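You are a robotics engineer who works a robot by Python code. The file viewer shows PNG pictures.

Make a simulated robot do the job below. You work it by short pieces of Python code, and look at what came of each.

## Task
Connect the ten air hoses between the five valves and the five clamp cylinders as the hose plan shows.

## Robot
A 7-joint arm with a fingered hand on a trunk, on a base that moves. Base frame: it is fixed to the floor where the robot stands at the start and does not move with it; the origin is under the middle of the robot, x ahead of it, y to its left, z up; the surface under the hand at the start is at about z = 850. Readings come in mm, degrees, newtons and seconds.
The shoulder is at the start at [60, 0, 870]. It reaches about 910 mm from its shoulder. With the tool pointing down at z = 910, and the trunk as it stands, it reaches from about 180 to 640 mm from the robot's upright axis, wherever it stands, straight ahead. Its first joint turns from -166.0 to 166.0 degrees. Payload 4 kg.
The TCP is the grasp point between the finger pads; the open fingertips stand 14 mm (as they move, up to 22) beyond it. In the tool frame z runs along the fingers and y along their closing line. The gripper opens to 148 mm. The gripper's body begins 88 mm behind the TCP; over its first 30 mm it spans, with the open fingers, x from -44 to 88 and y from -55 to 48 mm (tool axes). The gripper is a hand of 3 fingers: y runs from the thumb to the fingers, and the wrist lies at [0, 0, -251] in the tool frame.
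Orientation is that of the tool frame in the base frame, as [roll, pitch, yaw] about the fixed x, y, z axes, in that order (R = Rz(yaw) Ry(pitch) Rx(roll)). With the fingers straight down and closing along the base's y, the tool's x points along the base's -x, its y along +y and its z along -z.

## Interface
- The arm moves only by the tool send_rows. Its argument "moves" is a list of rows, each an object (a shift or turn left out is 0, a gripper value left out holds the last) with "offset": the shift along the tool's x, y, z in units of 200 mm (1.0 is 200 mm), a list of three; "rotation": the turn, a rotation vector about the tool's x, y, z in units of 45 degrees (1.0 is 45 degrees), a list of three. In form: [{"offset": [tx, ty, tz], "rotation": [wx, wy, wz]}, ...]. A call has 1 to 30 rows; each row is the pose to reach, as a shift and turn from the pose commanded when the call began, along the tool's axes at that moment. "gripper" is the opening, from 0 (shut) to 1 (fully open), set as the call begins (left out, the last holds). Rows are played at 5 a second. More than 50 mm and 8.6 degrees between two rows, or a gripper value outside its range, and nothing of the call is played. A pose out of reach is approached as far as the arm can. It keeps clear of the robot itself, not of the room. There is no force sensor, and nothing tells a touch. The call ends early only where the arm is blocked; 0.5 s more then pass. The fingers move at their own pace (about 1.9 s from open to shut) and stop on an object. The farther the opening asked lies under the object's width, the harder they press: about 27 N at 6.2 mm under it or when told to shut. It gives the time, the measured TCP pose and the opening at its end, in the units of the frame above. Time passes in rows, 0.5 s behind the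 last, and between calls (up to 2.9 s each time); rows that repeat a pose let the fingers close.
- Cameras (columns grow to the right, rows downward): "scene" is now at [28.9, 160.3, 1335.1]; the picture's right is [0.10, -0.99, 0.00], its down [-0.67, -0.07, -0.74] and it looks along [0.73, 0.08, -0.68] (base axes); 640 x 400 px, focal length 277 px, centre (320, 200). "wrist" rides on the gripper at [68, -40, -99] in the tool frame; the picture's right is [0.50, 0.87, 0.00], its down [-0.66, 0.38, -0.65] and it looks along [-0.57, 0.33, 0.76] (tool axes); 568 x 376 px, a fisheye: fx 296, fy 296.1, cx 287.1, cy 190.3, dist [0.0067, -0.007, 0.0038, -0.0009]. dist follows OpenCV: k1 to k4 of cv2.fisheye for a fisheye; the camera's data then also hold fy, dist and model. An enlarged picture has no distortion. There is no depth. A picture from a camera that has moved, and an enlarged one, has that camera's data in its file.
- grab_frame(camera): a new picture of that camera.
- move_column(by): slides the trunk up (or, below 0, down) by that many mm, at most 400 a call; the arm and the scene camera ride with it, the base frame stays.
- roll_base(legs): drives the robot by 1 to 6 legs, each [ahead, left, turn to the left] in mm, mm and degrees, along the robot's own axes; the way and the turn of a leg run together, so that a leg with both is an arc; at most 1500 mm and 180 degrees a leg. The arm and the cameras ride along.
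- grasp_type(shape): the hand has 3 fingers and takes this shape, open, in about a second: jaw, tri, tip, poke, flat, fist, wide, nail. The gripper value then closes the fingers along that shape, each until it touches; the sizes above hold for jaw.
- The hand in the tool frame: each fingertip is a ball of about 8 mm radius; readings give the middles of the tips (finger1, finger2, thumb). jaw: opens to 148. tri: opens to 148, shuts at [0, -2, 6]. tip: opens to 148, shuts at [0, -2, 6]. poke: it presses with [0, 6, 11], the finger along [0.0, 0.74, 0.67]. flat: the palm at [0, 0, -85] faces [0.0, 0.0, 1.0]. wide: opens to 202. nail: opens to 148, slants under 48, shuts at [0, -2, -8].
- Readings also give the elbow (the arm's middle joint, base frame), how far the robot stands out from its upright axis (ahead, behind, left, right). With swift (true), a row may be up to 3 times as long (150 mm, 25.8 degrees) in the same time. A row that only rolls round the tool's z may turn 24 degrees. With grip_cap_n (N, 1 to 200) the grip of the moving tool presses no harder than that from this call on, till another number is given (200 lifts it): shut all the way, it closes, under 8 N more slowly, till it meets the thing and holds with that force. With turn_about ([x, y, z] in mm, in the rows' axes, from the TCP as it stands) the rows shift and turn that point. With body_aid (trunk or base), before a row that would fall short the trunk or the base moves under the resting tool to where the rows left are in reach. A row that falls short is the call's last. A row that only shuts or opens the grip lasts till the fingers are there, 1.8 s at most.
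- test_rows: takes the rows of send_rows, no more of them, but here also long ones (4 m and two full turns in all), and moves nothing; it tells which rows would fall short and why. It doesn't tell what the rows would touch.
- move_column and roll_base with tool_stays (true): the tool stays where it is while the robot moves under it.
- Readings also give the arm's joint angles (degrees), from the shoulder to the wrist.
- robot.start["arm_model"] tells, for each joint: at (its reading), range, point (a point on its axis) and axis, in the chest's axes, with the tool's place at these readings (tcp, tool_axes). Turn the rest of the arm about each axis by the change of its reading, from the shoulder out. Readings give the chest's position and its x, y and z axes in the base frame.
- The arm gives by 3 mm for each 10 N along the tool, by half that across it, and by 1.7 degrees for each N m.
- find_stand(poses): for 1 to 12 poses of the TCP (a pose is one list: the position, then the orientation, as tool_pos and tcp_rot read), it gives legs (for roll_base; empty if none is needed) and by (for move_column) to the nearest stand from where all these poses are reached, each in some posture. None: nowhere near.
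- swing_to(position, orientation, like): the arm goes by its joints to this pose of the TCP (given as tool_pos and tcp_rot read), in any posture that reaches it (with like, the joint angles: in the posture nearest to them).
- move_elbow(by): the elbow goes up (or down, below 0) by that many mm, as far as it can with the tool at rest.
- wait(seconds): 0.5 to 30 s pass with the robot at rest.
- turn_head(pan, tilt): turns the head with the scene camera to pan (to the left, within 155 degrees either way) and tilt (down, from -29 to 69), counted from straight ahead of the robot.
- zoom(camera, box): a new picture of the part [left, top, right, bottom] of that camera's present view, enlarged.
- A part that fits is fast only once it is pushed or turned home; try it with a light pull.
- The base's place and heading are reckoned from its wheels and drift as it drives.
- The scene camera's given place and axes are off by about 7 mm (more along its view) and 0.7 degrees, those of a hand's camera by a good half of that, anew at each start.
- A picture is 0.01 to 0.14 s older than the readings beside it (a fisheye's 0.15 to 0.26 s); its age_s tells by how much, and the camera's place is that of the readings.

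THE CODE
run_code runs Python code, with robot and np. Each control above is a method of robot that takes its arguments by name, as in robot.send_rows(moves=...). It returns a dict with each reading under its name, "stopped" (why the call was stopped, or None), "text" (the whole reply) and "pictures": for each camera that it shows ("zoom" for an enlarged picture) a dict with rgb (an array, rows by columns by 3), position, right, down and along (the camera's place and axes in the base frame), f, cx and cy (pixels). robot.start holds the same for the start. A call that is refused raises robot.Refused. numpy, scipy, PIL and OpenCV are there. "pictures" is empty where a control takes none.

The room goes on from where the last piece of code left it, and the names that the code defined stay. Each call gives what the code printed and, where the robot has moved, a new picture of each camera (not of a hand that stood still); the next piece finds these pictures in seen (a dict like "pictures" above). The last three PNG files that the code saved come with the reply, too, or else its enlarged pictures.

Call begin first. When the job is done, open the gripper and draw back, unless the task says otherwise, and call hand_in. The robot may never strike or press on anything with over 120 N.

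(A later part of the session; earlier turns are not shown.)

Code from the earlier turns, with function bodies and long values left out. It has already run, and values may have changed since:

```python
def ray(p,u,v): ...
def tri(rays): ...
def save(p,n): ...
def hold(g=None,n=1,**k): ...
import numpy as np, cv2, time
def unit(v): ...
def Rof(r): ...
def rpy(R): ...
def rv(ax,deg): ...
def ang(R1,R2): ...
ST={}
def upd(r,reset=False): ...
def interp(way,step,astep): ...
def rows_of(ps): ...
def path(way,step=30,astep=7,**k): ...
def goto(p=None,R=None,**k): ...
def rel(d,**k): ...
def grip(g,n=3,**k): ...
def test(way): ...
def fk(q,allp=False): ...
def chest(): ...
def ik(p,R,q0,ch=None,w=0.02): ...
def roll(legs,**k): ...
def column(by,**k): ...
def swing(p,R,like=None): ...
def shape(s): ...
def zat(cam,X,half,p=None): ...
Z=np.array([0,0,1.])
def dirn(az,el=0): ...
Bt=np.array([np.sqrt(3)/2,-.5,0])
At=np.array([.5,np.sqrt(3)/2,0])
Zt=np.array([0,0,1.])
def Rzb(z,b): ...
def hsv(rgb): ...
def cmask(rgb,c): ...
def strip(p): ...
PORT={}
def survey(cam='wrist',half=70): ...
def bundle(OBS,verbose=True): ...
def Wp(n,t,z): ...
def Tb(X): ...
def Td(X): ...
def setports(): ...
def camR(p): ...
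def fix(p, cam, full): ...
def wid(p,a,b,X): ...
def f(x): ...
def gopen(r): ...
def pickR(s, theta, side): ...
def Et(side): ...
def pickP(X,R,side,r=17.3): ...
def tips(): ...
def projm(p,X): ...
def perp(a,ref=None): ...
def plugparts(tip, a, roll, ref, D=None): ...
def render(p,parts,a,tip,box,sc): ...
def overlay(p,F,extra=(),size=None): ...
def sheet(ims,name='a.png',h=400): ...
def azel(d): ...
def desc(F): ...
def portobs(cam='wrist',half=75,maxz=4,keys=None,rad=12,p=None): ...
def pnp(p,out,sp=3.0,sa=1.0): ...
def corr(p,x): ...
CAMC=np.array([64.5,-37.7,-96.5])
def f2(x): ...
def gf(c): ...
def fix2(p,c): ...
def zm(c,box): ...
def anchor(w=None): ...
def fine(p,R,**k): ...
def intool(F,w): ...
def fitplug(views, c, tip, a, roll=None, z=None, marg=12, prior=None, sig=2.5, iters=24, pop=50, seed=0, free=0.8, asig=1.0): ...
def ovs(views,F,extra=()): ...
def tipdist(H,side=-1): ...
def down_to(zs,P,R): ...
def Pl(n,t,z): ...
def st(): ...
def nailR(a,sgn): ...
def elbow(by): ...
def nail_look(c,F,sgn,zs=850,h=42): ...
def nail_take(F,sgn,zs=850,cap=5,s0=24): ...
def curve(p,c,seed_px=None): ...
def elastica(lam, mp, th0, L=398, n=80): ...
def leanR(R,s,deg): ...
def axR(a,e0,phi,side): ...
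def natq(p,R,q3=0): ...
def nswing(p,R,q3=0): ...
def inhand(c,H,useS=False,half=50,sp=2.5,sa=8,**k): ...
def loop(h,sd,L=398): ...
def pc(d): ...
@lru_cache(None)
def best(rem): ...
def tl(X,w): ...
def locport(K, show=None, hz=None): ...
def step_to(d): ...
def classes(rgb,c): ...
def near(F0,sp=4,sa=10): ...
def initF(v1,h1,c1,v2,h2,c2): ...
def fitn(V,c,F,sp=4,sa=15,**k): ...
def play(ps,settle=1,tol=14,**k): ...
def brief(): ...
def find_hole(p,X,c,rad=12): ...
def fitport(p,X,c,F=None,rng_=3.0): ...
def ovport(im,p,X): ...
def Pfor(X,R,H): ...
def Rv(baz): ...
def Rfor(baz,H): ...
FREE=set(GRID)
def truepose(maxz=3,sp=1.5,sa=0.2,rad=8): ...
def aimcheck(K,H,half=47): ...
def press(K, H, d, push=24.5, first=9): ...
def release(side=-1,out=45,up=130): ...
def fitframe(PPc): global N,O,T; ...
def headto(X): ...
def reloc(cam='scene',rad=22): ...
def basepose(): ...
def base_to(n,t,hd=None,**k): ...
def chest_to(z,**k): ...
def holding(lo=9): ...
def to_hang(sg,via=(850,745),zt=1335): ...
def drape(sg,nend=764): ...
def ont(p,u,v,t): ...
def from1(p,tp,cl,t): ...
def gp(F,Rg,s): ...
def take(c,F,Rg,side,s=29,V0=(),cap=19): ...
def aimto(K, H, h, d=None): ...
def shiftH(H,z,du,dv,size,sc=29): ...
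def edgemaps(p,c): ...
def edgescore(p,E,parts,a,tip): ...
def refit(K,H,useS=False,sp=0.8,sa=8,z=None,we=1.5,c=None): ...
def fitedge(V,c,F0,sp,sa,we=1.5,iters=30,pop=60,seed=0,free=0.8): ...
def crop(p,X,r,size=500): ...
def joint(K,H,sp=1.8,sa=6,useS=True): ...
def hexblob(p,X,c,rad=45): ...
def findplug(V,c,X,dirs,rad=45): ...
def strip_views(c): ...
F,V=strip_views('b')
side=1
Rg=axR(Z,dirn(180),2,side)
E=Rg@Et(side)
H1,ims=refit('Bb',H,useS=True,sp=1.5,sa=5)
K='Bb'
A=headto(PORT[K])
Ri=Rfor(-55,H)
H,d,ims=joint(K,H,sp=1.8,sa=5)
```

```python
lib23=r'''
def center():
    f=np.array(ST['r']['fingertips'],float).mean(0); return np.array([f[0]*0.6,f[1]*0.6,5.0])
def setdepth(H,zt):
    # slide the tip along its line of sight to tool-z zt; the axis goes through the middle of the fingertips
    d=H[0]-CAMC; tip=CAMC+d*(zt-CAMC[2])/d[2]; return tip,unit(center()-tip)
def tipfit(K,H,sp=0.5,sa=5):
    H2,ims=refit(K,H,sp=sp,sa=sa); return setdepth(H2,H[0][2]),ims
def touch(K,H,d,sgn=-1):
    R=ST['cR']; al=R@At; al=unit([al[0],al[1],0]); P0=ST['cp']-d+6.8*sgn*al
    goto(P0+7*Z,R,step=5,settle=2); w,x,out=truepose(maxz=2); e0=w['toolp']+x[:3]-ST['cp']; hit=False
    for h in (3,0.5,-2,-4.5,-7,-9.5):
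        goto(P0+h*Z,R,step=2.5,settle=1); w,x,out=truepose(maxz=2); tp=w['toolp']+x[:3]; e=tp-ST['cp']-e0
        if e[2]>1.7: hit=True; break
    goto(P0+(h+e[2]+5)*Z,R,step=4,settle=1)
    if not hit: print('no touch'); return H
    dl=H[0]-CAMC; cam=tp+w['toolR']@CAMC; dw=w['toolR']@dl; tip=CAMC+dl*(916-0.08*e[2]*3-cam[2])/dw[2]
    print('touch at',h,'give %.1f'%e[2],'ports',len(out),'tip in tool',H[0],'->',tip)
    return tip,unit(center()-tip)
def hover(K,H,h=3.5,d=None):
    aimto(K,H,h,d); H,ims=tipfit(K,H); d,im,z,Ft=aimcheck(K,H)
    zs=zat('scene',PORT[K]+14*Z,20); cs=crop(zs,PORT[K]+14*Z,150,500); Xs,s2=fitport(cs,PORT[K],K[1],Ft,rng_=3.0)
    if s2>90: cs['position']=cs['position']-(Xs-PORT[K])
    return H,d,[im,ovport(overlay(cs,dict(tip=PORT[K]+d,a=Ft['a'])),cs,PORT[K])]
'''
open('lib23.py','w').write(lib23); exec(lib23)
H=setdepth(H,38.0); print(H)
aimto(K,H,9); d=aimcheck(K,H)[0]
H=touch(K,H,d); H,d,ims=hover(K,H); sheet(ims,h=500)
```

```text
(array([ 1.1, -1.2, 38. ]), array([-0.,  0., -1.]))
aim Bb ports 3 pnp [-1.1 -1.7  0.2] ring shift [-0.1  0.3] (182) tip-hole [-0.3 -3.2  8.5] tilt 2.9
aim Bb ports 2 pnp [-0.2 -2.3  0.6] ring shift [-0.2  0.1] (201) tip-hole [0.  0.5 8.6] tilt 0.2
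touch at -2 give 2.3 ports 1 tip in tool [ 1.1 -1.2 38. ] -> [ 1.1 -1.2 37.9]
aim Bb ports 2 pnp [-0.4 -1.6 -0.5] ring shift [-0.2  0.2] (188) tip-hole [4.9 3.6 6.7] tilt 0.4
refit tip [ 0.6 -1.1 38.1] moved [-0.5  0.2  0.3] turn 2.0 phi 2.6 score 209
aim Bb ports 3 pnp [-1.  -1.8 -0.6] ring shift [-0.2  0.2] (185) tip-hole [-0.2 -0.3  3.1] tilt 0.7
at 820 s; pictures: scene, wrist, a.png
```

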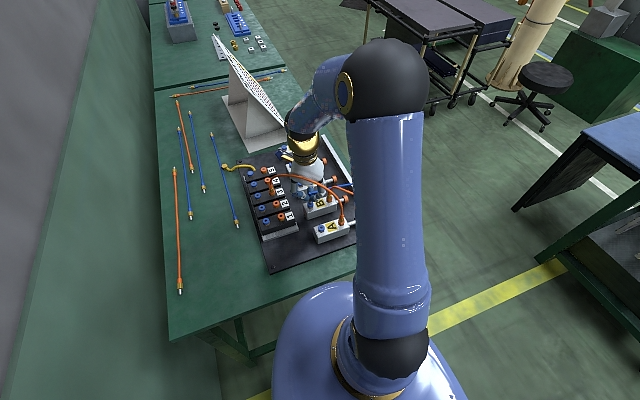

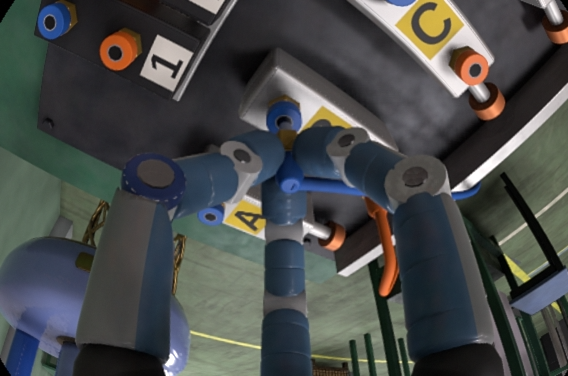

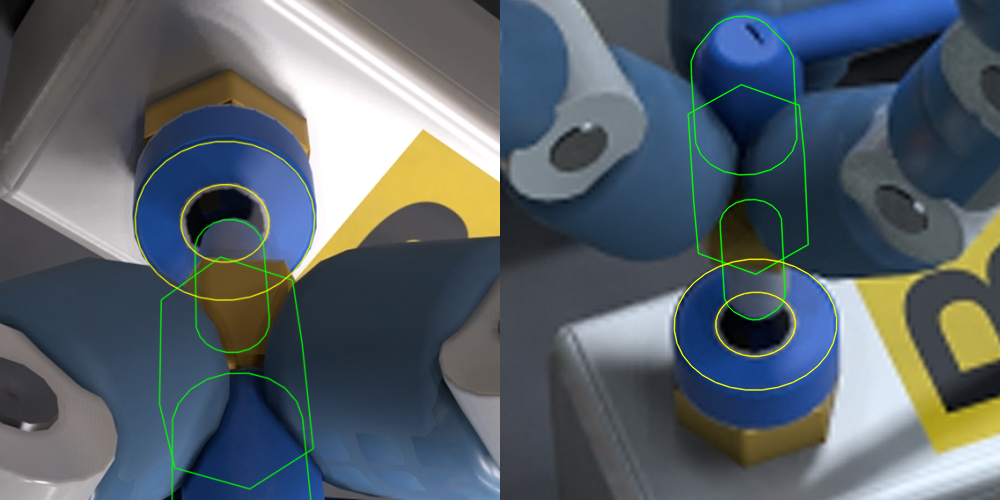

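```python
import inspect,glob,os
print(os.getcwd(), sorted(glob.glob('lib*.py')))
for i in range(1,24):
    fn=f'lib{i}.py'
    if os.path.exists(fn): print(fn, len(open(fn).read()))
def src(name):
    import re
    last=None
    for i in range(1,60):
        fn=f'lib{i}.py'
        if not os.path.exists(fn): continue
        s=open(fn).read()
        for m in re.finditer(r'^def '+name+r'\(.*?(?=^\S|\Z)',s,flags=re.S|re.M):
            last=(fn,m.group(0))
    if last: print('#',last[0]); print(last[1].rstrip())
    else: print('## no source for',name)
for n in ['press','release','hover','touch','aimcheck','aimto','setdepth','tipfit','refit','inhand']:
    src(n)
```

```text
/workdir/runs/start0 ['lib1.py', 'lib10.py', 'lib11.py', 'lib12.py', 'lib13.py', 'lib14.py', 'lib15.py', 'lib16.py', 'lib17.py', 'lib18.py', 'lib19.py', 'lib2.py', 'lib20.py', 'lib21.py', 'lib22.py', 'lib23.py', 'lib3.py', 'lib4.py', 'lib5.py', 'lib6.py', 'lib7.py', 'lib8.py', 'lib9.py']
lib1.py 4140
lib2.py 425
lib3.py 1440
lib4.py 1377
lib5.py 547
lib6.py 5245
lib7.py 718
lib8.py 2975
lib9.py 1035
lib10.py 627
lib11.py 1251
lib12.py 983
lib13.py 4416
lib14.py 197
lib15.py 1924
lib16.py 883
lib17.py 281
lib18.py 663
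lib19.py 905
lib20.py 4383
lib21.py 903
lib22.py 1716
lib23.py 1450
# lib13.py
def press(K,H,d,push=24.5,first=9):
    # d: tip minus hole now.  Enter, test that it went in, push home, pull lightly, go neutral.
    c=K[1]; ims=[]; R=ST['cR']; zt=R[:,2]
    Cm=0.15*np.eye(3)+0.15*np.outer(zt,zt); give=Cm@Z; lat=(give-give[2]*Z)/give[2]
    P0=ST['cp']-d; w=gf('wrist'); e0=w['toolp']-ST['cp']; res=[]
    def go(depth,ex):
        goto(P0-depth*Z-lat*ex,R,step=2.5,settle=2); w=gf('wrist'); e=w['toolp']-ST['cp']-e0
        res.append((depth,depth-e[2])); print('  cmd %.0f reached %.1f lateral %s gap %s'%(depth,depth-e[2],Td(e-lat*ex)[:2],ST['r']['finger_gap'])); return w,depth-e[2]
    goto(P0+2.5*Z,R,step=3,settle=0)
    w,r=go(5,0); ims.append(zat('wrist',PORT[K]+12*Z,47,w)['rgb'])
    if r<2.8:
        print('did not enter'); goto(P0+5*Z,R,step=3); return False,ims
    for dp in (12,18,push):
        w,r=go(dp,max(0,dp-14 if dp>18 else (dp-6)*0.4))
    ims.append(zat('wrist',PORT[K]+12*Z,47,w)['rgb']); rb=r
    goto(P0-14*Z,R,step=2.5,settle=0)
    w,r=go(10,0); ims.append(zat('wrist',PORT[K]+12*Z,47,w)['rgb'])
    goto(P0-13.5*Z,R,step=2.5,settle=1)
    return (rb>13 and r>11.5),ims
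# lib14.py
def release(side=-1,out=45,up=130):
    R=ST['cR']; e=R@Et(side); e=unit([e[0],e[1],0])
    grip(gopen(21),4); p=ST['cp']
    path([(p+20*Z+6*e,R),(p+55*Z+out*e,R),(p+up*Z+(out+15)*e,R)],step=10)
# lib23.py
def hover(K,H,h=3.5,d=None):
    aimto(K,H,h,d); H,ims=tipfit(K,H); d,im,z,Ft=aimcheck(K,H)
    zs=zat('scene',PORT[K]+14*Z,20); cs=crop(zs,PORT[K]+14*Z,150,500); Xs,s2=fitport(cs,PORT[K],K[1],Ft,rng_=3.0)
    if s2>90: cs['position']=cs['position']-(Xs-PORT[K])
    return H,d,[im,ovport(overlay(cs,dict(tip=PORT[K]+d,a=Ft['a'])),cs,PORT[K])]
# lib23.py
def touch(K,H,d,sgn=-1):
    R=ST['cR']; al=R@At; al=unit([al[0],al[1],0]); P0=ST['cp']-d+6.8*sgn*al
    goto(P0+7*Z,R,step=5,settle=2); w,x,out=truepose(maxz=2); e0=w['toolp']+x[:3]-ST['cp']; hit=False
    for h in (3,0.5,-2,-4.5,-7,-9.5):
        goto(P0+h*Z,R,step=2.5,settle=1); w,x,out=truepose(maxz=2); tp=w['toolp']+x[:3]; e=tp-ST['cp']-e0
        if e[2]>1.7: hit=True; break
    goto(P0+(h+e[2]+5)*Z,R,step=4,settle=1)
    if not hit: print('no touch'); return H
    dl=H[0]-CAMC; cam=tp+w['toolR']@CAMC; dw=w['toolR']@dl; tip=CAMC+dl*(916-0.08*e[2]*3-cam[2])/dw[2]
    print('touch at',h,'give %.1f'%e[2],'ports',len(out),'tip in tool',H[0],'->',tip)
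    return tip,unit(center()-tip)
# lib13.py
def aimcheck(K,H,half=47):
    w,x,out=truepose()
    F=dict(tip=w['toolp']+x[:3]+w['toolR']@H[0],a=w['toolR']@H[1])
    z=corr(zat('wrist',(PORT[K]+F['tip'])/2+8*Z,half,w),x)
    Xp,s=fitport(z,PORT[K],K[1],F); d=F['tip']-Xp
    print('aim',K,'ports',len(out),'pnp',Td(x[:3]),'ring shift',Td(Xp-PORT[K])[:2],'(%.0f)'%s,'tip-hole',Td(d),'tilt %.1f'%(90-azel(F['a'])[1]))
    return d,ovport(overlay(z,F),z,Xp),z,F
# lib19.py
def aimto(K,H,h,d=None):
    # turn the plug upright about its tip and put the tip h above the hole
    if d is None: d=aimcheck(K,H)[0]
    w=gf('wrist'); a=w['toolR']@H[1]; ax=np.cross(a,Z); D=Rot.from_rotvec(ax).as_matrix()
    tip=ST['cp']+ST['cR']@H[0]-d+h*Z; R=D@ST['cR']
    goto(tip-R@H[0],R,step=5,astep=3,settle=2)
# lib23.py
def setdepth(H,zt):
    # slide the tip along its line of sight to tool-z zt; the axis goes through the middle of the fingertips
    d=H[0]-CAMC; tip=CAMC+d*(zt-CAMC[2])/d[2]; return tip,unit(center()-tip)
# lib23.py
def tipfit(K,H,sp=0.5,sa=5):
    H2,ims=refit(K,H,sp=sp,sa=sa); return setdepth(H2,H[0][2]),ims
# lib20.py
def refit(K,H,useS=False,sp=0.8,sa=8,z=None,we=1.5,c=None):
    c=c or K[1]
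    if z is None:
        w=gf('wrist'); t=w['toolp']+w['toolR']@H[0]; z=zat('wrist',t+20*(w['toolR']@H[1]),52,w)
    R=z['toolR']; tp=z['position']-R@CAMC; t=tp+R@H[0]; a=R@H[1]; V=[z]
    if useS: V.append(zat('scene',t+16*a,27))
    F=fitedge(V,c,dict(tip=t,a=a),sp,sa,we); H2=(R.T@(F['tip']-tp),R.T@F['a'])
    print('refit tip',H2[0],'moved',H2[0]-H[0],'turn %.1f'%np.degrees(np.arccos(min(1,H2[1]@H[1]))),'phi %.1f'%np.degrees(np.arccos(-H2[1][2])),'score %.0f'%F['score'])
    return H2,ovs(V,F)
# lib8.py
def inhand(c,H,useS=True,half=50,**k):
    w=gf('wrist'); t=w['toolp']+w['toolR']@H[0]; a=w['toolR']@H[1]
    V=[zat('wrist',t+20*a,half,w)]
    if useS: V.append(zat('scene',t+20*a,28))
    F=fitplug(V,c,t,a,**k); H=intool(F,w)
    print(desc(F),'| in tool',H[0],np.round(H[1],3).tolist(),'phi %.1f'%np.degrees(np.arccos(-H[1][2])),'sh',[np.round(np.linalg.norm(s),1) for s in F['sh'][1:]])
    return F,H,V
at 820 s; pictures: none, as the robot has not moved
```

```python
print(K,H,d)
ok,im=press(K,H,d); print(ok)
sheet(im,'a.png',500)
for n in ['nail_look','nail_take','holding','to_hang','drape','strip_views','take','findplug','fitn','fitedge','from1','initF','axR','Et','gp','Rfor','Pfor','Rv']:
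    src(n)
```

```text
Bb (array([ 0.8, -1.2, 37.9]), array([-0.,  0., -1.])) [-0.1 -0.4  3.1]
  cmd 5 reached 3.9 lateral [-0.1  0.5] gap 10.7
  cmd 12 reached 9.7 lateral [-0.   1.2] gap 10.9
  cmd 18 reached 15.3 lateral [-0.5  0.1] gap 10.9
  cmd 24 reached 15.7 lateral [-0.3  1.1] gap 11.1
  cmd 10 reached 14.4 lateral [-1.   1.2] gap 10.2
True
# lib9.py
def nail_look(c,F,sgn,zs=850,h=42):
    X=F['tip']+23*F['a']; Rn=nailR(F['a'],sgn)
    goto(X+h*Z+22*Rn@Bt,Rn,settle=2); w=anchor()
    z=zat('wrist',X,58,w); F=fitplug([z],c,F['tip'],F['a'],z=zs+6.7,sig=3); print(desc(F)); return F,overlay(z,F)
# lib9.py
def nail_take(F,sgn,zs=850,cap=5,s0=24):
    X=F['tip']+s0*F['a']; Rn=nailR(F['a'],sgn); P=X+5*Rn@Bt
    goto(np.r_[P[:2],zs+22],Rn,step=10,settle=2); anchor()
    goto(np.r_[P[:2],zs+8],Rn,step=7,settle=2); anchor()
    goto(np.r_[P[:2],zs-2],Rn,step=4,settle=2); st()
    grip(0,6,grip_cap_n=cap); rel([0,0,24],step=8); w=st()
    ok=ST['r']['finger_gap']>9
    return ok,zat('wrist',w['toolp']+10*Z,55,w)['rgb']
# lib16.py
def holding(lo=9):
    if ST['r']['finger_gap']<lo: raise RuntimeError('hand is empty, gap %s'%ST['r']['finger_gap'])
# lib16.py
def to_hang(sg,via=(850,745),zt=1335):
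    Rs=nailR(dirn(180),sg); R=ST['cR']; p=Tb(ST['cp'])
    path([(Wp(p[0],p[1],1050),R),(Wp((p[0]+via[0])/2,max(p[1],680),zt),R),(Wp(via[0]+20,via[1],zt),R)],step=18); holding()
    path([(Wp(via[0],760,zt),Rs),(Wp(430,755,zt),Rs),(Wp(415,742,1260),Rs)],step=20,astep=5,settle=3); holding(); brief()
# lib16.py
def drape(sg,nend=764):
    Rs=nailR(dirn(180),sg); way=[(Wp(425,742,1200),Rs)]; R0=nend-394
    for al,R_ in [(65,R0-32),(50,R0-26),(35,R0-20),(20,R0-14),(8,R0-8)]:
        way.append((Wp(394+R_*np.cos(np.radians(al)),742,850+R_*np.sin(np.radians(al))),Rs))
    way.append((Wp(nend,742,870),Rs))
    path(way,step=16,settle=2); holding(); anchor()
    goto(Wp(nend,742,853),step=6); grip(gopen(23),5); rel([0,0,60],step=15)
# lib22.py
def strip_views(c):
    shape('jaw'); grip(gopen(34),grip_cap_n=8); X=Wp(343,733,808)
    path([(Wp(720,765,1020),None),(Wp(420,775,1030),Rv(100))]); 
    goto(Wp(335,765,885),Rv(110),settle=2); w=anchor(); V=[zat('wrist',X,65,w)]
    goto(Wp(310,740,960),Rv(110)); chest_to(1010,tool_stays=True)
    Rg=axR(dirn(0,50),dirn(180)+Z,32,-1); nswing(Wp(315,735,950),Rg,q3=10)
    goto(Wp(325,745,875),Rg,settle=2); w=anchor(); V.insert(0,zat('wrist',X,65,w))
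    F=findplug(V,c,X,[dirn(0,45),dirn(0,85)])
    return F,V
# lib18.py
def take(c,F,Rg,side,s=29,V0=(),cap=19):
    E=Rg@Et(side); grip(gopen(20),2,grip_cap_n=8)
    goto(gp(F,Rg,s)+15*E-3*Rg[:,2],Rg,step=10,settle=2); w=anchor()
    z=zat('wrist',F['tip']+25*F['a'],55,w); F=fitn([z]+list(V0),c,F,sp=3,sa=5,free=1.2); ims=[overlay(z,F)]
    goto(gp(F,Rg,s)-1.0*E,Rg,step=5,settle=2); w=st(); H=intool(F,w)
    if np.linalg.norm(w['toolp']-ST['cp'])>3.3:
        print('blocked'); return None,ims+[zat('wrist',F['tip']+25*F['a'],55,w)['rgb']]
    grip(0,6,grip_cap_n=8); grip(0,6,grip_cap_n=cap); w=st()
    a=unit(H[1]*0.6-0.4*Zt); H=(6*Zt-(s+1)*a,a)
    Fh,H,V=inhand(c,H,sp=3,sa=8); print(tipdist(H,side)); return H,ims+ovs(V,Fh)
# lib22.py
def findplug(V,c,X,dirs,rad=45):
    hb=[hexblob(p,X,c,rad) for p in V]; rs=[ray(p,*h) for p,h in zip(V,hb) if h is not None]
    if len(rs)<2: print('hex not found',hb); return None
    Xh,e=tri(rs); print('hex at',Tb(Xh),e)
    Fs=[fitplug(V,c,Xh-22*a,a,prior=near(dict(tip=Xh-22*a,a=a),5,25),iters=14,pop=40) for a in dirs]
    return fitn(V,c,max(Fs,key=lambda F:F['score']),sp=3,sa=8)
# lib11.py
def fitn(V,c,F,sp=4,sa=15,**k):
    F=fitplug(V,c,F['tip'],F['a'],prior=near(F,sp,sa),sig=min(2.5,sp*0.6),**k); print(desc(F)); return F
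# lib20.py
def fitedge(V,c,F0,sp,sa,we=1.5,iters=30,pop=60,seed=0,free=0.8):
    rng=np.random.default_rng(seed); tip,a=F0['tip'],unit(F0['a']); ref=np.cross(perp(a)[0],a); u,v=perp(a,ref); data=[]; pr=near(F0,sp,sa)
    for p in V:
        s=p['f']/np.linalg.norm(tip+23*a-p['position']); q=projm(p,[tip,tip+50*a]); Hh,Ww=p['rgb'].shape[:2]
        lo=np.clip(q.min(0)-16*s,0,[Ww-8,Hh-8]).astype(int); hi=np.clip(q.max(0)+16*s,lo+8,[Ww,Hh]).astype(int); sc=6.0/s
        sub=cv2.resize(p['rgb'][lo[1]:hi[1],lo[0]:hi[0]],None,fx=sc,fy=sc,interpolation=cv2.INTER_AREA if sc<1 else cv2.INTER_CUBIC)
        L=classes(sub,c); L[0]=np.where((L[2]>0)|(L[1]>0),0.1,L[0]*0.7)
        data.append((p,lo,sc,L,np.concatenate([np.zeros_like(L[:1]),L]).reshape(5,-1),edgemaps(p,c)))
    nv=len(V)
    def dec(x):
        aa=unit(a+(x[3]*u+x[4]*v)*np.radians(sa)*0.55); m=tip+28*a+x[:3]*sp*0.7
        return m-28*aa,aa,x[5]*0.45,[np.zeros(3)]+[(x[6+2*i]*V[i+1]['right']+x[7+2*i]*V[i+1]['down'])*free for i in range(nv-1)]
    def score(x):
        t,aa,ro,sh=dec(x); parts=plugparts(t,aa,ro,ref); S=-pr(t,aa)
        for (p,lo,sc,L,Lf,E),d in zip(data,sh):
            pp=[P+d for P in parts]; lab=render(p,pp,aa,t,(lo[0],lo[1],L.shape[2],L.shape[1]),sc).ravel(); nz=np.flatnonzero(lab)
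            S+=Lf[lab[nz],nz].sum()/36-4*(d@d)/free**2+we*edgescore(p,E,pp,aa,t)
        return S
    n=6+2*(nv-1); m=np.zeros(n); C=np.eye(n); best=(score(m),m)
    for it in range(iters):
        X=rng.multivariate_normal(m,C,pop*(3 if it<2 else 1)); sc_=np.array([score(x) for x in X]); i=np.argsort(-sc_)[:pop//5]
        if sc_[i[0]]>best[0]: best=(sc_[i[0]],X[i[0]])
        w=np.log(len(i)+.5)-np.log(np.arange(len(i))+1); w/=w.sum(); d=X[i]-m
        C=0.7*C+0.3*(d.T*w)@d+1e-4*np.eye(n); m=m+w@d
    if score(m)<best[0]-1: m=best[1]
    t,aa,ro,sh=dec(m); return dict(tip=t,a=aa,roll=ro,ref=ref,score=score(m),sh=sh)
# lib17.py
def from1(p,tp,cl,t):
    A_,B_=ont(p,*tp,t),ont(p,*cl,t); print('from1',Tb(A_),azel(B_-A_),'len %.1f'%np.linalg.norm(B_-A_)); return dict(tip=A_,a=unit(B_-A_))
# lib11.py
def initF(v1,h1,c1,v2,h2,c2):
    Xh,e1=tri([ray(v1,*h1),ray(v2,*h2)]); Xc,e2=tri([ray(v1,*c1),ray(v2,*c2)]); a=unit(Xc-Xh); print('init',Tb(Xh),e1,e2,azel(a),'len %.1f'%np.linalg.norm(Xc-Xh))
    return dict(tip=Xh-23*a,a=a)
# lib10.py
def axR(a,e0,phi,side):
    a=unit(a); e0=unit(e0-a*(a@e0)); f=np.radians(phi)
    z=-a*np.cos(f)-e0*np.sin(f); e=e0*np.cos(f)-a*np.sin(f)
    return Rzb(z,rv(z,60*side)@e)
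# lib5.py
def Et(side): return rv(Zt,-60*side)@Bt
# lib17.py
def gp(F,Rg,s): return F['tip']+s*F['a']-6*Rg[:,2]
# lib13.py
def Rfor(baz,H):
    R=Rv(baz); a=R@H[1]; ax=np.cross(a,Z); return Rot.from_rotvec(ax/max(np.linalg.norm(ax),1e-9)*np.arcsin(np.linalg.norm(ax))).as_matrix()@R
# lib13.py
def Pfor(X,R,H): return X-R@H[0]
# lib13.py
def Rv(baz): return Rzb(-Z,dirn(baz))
at 828 s; pictures: scene, wrist, a.png
```

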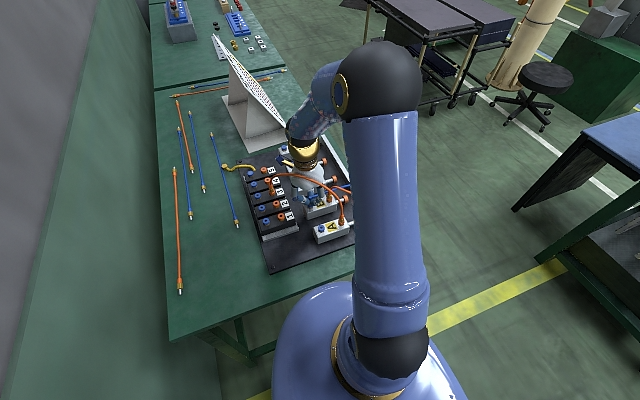

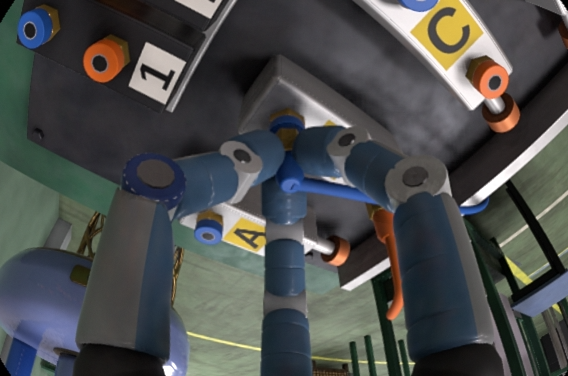

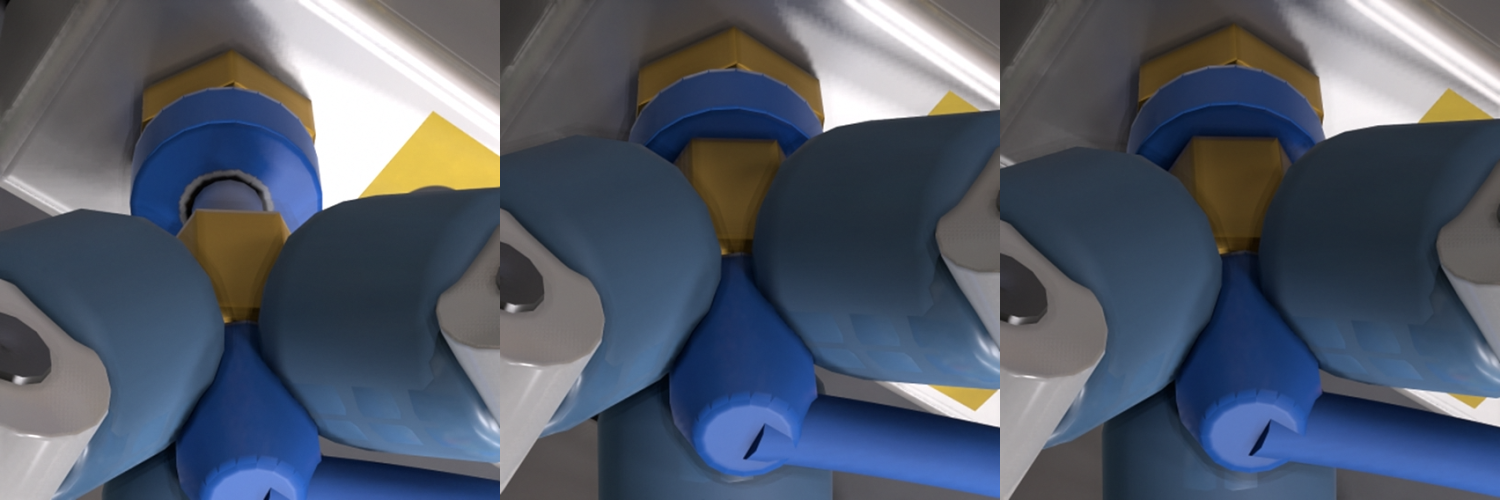

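```python
FREE.discard('Bb')
R=ST['cR']; p=ST['cp']
grip(gopen(23),4)
path([(p+20*Z,R),(p+45*Z,R)],step=8,settle=1)
w=gf('wrist'); i1=w['rgb']
path([(Wp(575,520,1010),R),(Wp(520,490,1080),R)],step=12,settle=2)
brief()
s=zat('scene',Wp(500,580,900),260)
sheet([i1,s['rgb']],'a.png',700)
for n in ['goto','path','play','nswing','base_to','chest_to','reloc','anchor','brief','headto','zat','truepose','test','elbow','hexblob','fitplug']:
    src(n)
```

```text
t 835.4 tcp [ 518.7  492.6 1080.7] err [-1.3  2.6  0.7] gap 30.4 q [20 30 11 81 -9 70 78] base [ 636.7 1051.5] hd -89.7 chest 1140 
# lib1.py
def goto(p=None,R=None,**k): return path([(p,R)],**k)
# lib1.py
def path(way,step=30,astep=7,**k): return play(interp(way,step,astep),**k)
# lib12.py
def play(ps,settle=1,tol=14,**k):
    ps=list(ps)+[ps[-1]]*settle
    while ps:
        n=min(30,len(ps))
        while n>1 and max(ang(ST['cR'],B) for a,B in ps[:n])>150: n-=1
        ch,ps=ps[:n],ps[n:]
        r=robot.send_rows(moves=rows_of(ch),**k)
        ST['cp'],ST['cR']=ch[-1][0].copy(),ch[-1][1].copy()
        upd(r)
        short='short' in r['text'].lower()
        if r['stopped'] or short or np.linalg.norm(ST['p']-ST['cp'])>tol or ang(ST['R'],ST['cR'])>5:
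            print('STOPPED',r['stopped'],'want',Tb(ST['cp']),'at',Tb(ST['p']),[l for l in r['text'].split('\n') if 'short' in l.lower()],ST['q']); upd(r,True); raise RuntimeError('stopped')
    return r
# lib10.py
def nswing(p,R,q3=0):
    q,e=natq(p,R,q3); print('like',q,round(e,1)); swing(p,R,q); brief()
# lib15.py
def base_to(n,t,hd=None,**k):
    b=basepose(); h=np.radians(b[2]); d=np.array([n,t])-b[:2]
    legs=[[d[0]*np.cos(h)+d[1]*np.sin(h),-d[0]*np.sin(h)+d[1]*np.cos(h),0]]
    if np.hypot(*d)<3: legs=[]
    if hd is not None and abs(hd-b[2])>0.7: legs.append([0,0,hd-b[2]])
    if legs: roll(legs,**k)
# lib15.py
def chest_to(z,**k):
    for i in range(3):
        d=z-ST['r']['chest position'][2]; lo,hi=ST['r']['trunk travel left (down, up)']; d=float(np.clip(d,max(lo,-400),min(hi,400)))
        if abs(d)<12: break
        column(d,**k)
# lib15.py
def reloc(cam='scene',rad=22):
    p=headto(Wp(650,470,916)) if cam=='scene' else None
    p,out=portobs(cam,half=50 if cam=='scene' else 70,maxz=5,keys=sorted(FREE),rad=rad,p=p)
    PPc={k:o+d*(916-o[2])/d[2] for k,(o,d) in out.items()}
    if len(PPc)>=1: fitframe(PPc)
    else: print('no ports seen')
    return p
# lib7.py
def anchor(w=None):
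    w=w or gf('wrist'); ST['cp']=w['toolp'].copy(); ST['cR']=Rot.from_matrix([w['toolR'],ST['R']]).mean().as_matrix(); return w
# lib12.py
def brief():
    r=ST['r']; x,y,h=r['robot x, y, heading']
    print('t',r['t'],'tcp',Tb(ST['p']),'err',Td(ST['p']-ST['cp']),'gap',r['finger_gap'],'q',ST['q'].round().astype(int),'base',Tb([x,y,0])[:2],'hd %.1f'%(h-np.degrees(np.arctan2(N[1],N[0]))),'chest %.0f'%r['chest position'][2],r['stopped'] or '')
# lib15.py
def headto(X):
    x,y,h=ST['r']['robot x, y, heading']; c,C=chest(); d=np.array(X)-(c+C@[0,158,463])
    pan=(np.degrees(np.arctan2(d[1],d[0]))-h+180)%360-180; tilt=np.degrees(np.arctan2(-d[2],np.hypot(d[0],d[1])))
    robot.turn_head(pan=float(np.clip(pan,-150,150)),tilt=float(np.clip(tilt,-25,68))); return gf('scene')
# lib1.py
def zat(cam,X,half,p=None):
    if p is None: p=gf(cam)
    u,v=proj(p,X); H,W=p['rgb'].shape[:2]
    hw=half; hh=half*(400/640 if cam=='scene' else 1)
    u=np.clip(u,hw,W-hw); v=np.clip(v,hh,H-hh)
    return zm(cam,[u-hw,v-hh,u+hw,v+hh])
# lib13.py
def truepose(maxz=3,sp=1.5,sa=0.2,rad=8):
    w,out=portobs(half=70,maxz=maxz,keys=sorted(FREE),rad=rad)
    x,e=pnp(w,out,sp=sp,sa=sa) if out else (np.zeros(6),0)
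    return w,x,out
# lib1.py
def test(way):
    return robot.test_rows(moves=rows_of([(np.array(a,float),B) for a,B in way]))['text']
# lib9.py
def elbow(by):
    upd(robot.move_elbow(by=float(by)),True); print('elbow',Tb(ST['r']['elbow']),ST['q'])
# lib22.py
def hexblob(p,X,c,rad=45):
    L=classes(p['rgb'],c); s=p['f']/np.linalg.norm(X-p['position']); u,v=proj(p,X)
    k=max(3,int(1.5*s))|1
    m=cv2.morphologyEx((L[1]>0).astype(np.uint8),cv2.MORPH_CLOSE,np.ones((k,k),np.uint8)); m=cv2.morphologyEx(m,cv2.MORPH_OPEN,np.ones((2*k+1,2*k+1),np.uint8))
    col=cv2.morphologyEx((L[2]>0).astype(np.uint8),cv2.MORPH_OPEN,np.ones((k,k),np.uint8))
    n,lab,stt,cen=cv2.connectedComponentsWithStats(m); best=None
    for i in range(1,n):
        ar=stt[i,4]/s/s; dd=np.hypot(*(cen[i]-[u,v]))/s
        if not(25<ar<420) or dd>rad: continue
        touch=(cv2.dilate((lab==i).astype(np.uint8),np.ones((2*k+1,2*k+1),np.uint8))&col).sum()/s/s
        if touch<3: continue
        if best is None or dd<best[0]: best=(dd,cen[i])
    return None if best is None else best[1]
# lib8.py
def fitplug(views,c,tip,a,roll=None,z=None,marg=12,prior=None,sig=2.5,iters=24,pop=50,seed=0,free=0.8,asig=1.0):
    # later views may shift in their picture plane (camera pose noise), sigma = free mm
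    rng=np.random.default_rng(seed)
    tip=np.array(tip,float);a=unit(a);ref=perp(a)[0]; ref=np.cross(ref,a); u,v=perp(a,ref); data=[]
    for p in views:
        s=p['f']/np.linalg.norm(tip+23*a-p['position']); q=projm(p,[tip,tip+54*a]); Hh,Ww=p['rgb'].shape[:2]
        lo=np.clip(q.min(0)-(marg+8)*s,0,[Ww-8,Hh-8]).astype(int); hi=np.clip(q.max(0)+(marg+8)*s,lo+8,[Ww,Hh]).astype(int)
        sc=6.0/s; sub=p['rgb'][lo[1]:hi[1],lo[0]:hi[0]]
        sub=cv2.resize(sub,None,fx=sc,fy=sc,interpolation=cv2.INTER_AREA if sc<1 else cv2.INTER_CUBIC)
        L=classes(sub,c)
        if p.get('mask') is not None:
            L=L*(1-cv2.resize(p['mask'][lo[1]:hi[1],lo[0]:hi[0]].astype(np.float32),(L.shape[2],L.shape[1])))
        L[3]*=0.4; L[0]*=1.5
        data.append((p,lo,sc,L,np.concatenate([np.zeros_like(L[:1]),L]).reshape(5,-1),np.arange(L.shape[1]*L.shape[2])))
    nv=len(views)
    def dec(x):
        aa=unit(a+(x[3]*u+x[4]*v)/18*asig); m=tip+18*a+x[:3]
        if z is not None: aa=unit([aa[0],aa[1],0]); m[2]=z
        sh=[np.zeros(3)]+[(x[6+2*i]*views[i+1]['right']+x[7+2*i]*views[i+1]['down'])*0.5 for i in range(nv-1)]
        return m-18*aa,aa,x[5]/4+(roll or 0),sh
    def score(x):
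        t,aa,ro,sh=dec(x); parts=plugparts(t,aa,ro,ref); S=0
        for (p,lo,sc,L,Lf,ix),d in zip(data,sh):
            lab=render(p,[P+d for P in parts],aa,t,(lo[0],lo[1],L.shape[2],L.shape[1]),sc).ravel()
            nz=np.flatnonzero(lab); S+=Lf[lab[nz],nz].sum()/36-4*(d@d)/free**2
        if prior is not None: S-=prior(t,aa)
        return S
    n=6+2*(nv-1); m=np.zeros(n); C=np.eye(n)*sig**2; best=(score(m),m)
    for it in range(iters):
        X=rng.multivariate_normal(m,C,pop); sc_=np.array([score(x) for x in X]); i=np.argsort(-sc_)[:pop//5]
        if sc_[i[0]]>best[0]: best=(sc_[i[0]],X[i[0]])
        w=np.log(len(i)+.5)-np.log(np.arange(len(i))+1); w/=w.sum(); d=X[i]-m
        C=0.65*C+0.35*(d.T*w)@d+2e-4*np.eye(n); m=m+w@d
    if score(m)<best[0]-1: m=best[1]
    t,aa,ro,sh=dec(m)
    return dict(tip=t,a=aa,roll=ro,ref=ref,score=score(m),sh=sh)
at 835 s; pictures: scene, wrist
```

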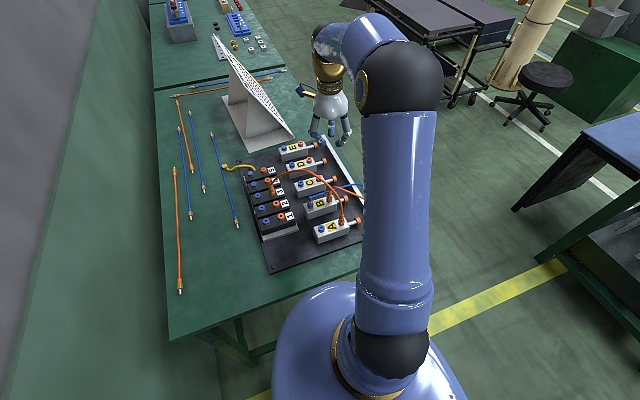

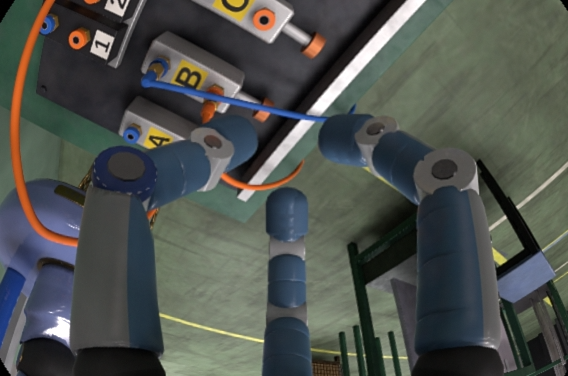

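```python
print(azel(ST['cR']@Bt), azel(ST['cR']@At))
path([(Wp(420,500,1110),Rv(-40)),(Wp(340,620,1080),Rv(30)),(Wp(290,720,1020),Rv(115))],step=25)
goto(Wp(270,730,880),Rv(125),settle=2); w=anchor(); brief()
z1=zat('wrist',Wp(350,580,700),130,w)
sheet([w['rgb'],z1['rgb']],'a.png',700)
```

```text
[-55.1  -2.5] [-145.1    1.4]
t 843.4 tcp [267.5 731.2 876.6] err [-1.   0.4 -0.7] gap 30.4 q [  82   45   34  107  -38   40 -120] base [ 636.7 1051.5] hd -89.7 chest 1141
at 843 s; pictures: scene, wrist, a.png
```

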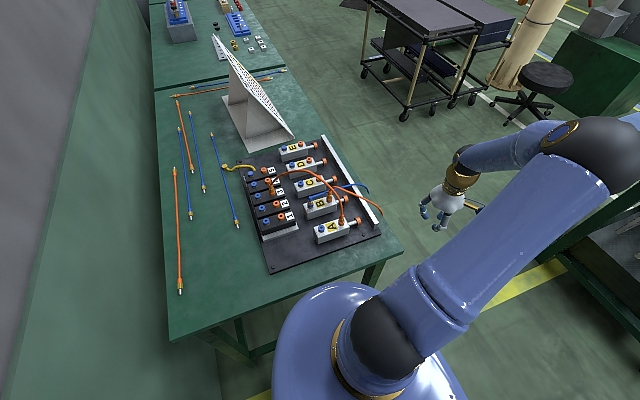

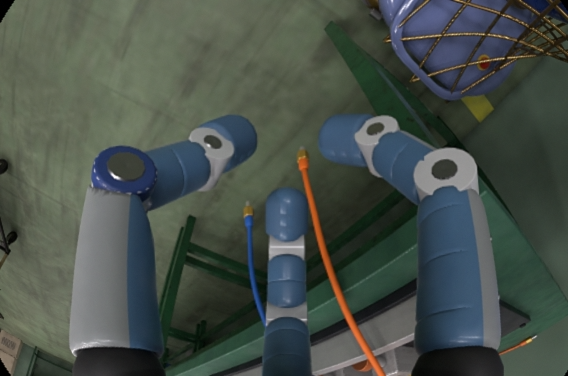

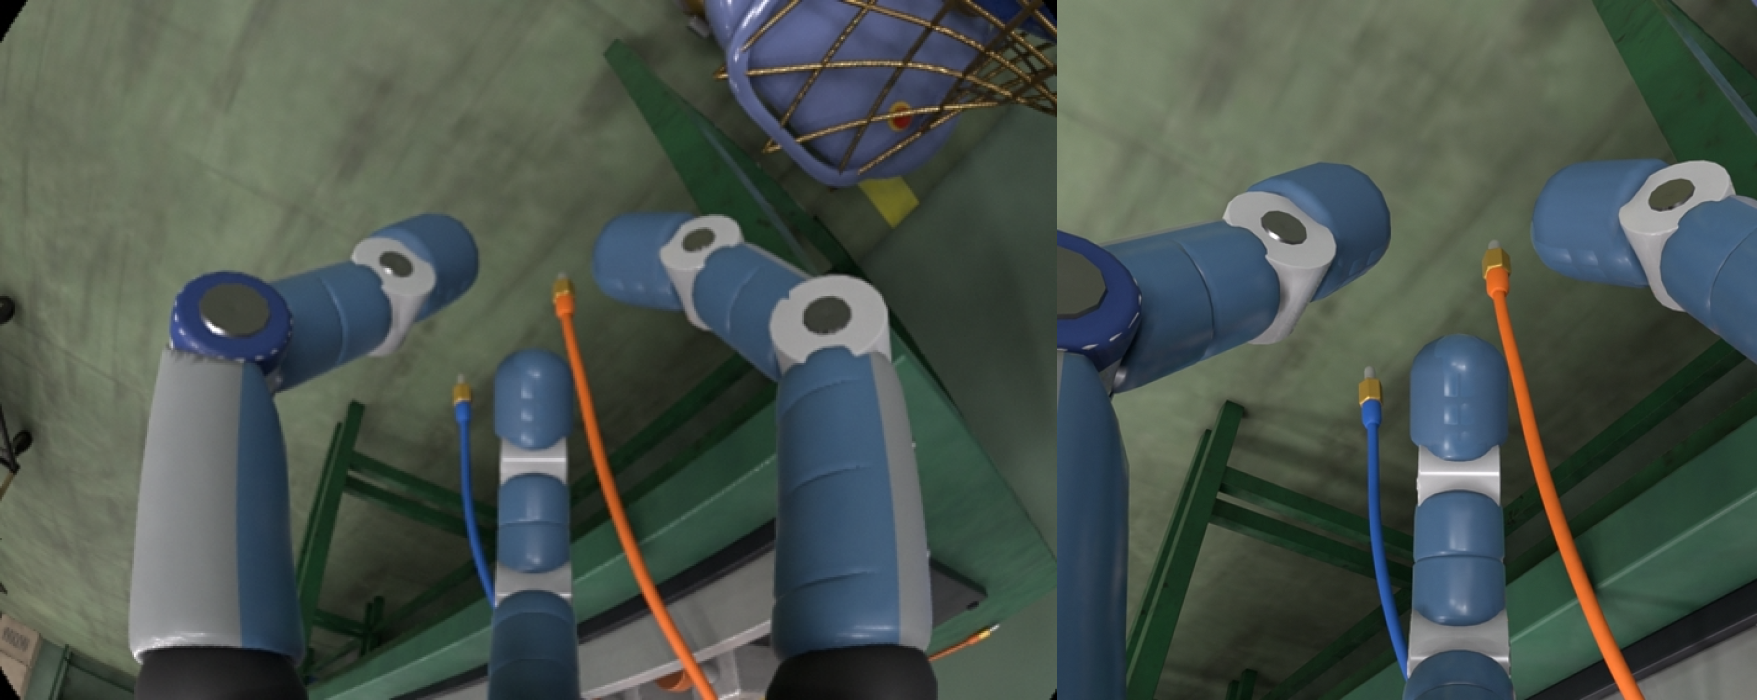

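```python
wA=w
zoA=zm('wrist',[303-40,160-40,303+40,160+40]); zbA=zm('wrist',[248-30,212-30,248+30,212+30])
chest_to(1040,tool_stays=True)
goto(Wp(250,600,860),Rv(135),settle=2); wB=anchor(); brief()
sheet([wB['rgb'],zoA['rgb'],zbA['rgb']],'a.png',600)
```

```text
t 847.2 tcp [252.  599.2 860.5] err [-1.1  0.1 -0.2] gap 30.4 q [  68   50   40   79  -34   63 -128] base [ 636.7 1051.5] hd -89.7 chest 1042
at 847 s; pictures: scene, wrist
```

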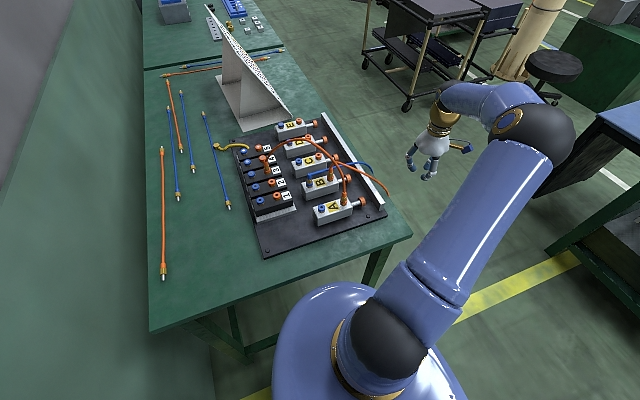

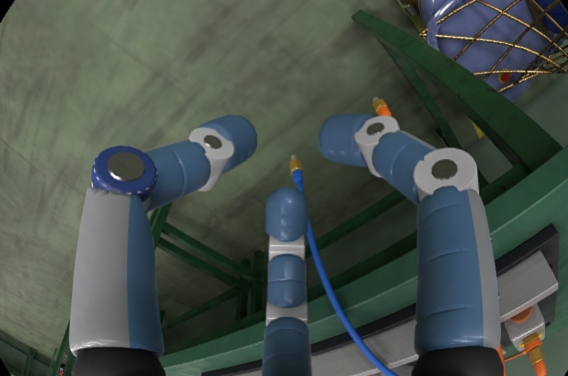

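```python
zoB=zm('wrist',[380-40,105-40,380+40,105+40]); zbB=zm('wrist',[296-35,168-35,296+35,168+35])
Xo,e=tri([ray(wA,302,158),ray(wB,379,103)]); print(Tb(Xo),e)
Xb,e=tri([ray(wA,248,211),ray(wB,295,165)]); print(Tb(Xb),e)
Fo=findplug([zoA,zoB],'o',Xo,[dirn(0,70),dirn(0,85)])
Fb=findplug([zbB,zbA],'b',Xb,[dirn(0,70),dirn(0,85)])
sheet(ovs([zoA,zoB],Fo)+ovs([zbB,zbA],Fb),'b.png',450)
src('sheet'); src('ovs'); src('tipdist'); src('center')
```

```text
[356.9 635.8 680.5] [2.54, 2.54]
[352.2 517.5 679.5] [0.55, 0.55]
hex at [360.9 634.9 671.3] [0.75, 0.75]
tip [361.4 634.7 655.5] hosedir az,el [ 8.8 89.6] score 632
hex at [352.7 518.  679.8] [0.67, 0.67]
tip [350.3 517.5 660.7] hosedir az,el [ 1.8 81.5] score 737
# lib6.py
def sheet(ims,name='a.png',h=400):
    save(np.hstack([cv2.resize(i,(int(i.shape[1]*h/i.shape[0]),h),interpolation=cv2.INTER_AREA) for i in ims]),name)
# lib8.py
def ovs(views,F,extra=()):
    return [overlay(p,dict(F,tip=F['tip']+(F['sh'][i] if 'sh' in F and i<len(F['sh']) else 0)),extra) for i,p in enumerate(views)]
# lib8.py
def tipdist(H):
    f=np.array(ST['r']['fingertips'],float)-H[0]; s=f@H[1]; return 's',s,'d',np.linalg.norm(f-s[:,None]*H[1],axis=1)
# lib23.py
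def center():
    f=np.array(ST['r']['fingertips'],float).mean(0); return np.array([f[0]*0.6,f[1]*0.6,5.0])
at 847 s; pictures: b.png
```

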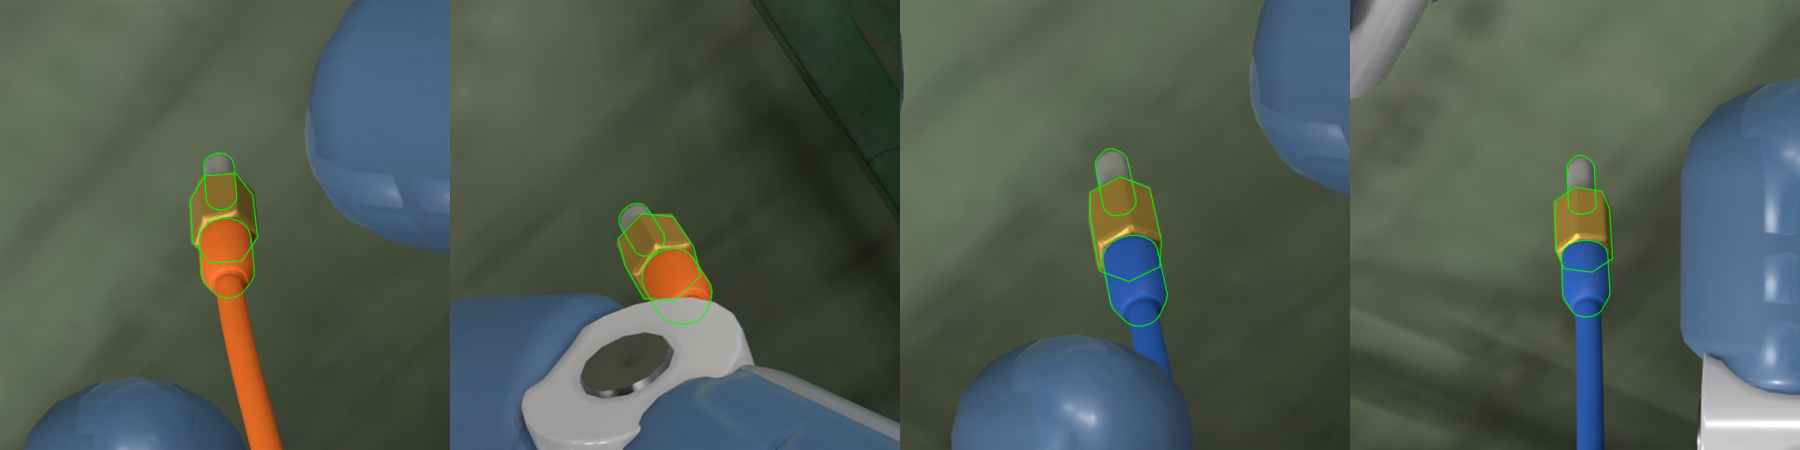

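```python
side=1; c='o'
Rg=axR(Fo['a'],dirn(180),30,side); print(azel(Rg@Bt),azel(-Rg[:,2]))
G=gp(Fo,Rg,31); E=Rg@Et(side)
chest_to(1000,tool_stays=True)
path([(Wp(250,630,830),Rg),(G+50*E-25*Rg[:,2],Rg)],step=20,settle=2); w=anchor(); brief()
z=zat('wrist',Fo['tip']+25*Fo['a'],60,w)
Fo2=fitn([z,zoA,zoB],c,Fo,sp=4,sa=6,free=1.2)
sheet([w['rgb']]+ovs([z,zoA,zoB],Fo2),'a.png',450)
```

```text
[116.7 -14.3] [179.9  60.4]
t 851.6 tcp [305.1 634.6 687.2] err [ 0.   0.9 -0.2] gap 30.4 q [  73   73   39   68  -20   72 -130] base [ 636.7 1051.5] hd -89.7 chest 999 
tip [361.5 634.3 654. ] hosedir az,el [48.5 89.7] score 834
at 852 s; pictures: scene, wrist
```

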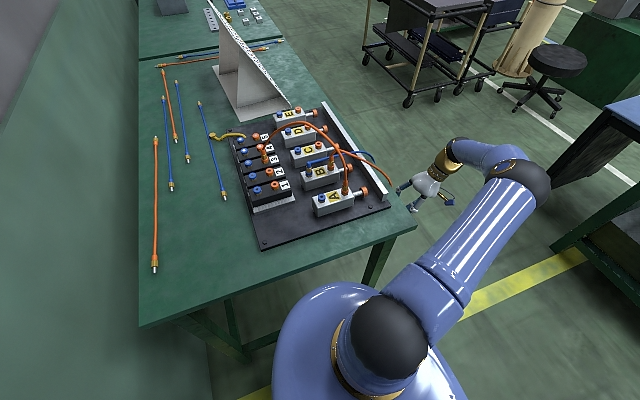

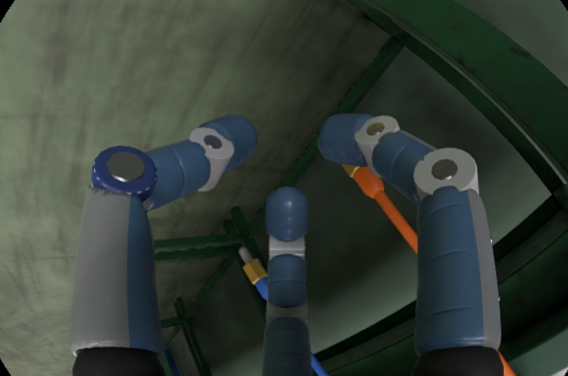

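```python
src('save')
Fo=Fo2
Rg=axR(Fo['a'],dirn(180),30,side)
H,ims=take('o',Fo,Rg,side,31,[zoA,zoB])
brief()
sheet(ims,'c.png',500)
```

```text
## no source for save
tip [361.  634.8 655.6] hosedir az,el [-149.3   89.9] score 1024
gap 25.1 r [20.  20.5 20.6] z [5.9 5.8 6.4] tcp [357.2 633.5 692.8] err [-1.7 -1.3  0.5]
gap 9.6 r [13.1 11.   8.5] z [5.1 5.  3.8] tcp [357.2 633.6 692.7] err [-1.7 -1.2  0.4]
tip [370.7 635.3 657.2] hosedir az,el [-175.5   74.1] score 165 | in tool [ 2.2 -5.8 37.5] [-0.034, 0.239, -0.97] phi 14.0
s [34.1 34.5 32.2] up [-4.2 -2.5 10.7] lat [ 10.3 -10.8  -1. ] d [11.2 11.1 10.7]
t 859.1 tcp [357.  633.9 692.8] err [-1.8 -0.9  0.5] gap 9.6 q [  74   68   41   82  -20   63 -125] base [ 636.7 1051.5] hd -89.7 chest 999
at 859 s; pictures: scene, wrist, c.png
```

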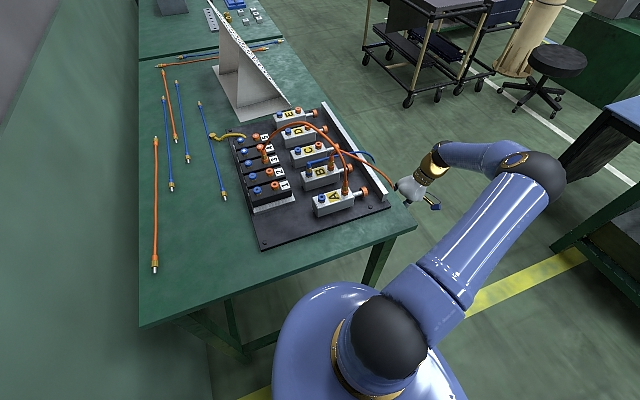

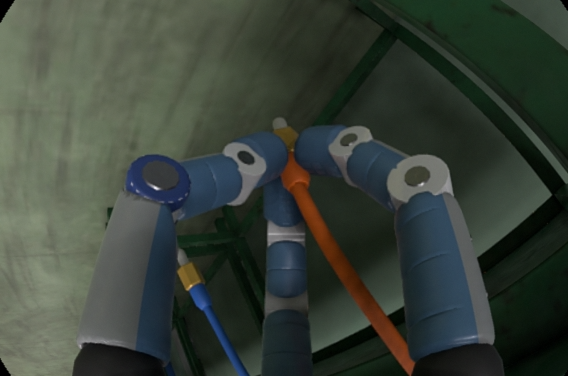

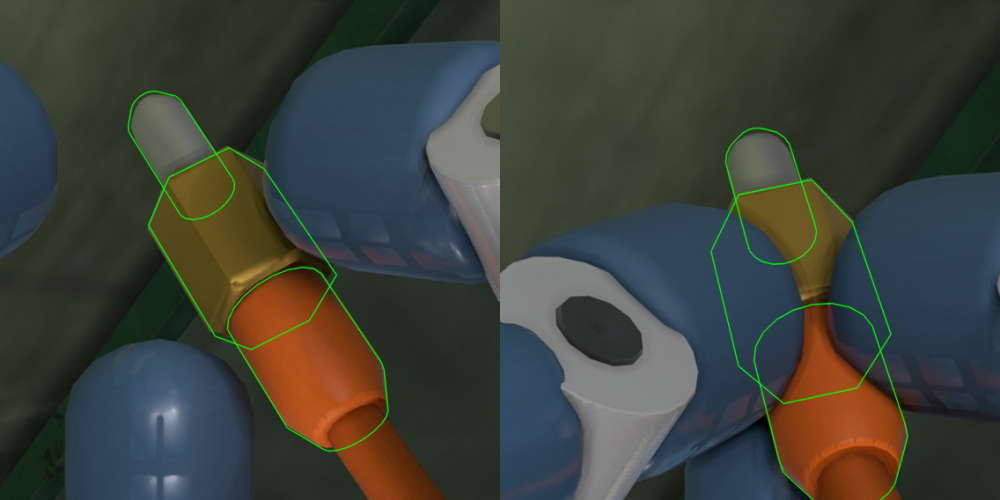

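```python
lib=r'''
def Rex(H,ex,lean,side):
    R=Rfor(ex+(120 if side>0 else 240),H)
    return rv(np.cross(Z,dirn(ex)),lean)@R
def carry(H,side,pts,step=18,astep=6,settle=2,dry=False):
    way=[]
    for (n,t,z,ex,lean) in pts:
        R=Rex(H,ex,lean,side); way.append((Pfor(Wp(n,t,z),R,H),R))
    if dry: print(test(way)); return
    path(way,step=step,astep=astep,settle=settle); holding(7.5); brief()
_sn=[0]
def show(ims,h=500):
    _sn[0]+=1; sheet(ims,'s%d.png'%_sn[0],h)
'''
open('lib24.py','w').write(lib); exec(lib)
print(azel(Rex(H,0,20,1)@H[1]))
carry(H,1,[(340,635,700,0,-16),(315,640,900,0,-5)])
chest_to(1140,tool_stays=True)
carry(H,1,[(370,660,1050,-25,20),(470,680,1120,-55,35)])
s=zat('scene',Wp(560,600,1050),170); w=gf('wrist')
show([s['rgb'],w['rgb']],600)
```

```text
[ 0. 70.]
t 862.8 tcp [306.5 639.7 938. ] err [-1.9  0.6  0.6] gap 9.8 q [  80   43   50   76  -15   83 -123] base [ 636.7 1051.5] hd -89.7 chest 999 
t 869.8 tcp [ 482.8  665.5 1152.8] err [ 2.7  1.5 -0.1] gap 9.2 q [ 50  12  42 101 -24  85 -38] base [ 636.7 1051.5] hd -89.7 chest 1138
at 870 s; pictures: scene, wrist, s1.png
```

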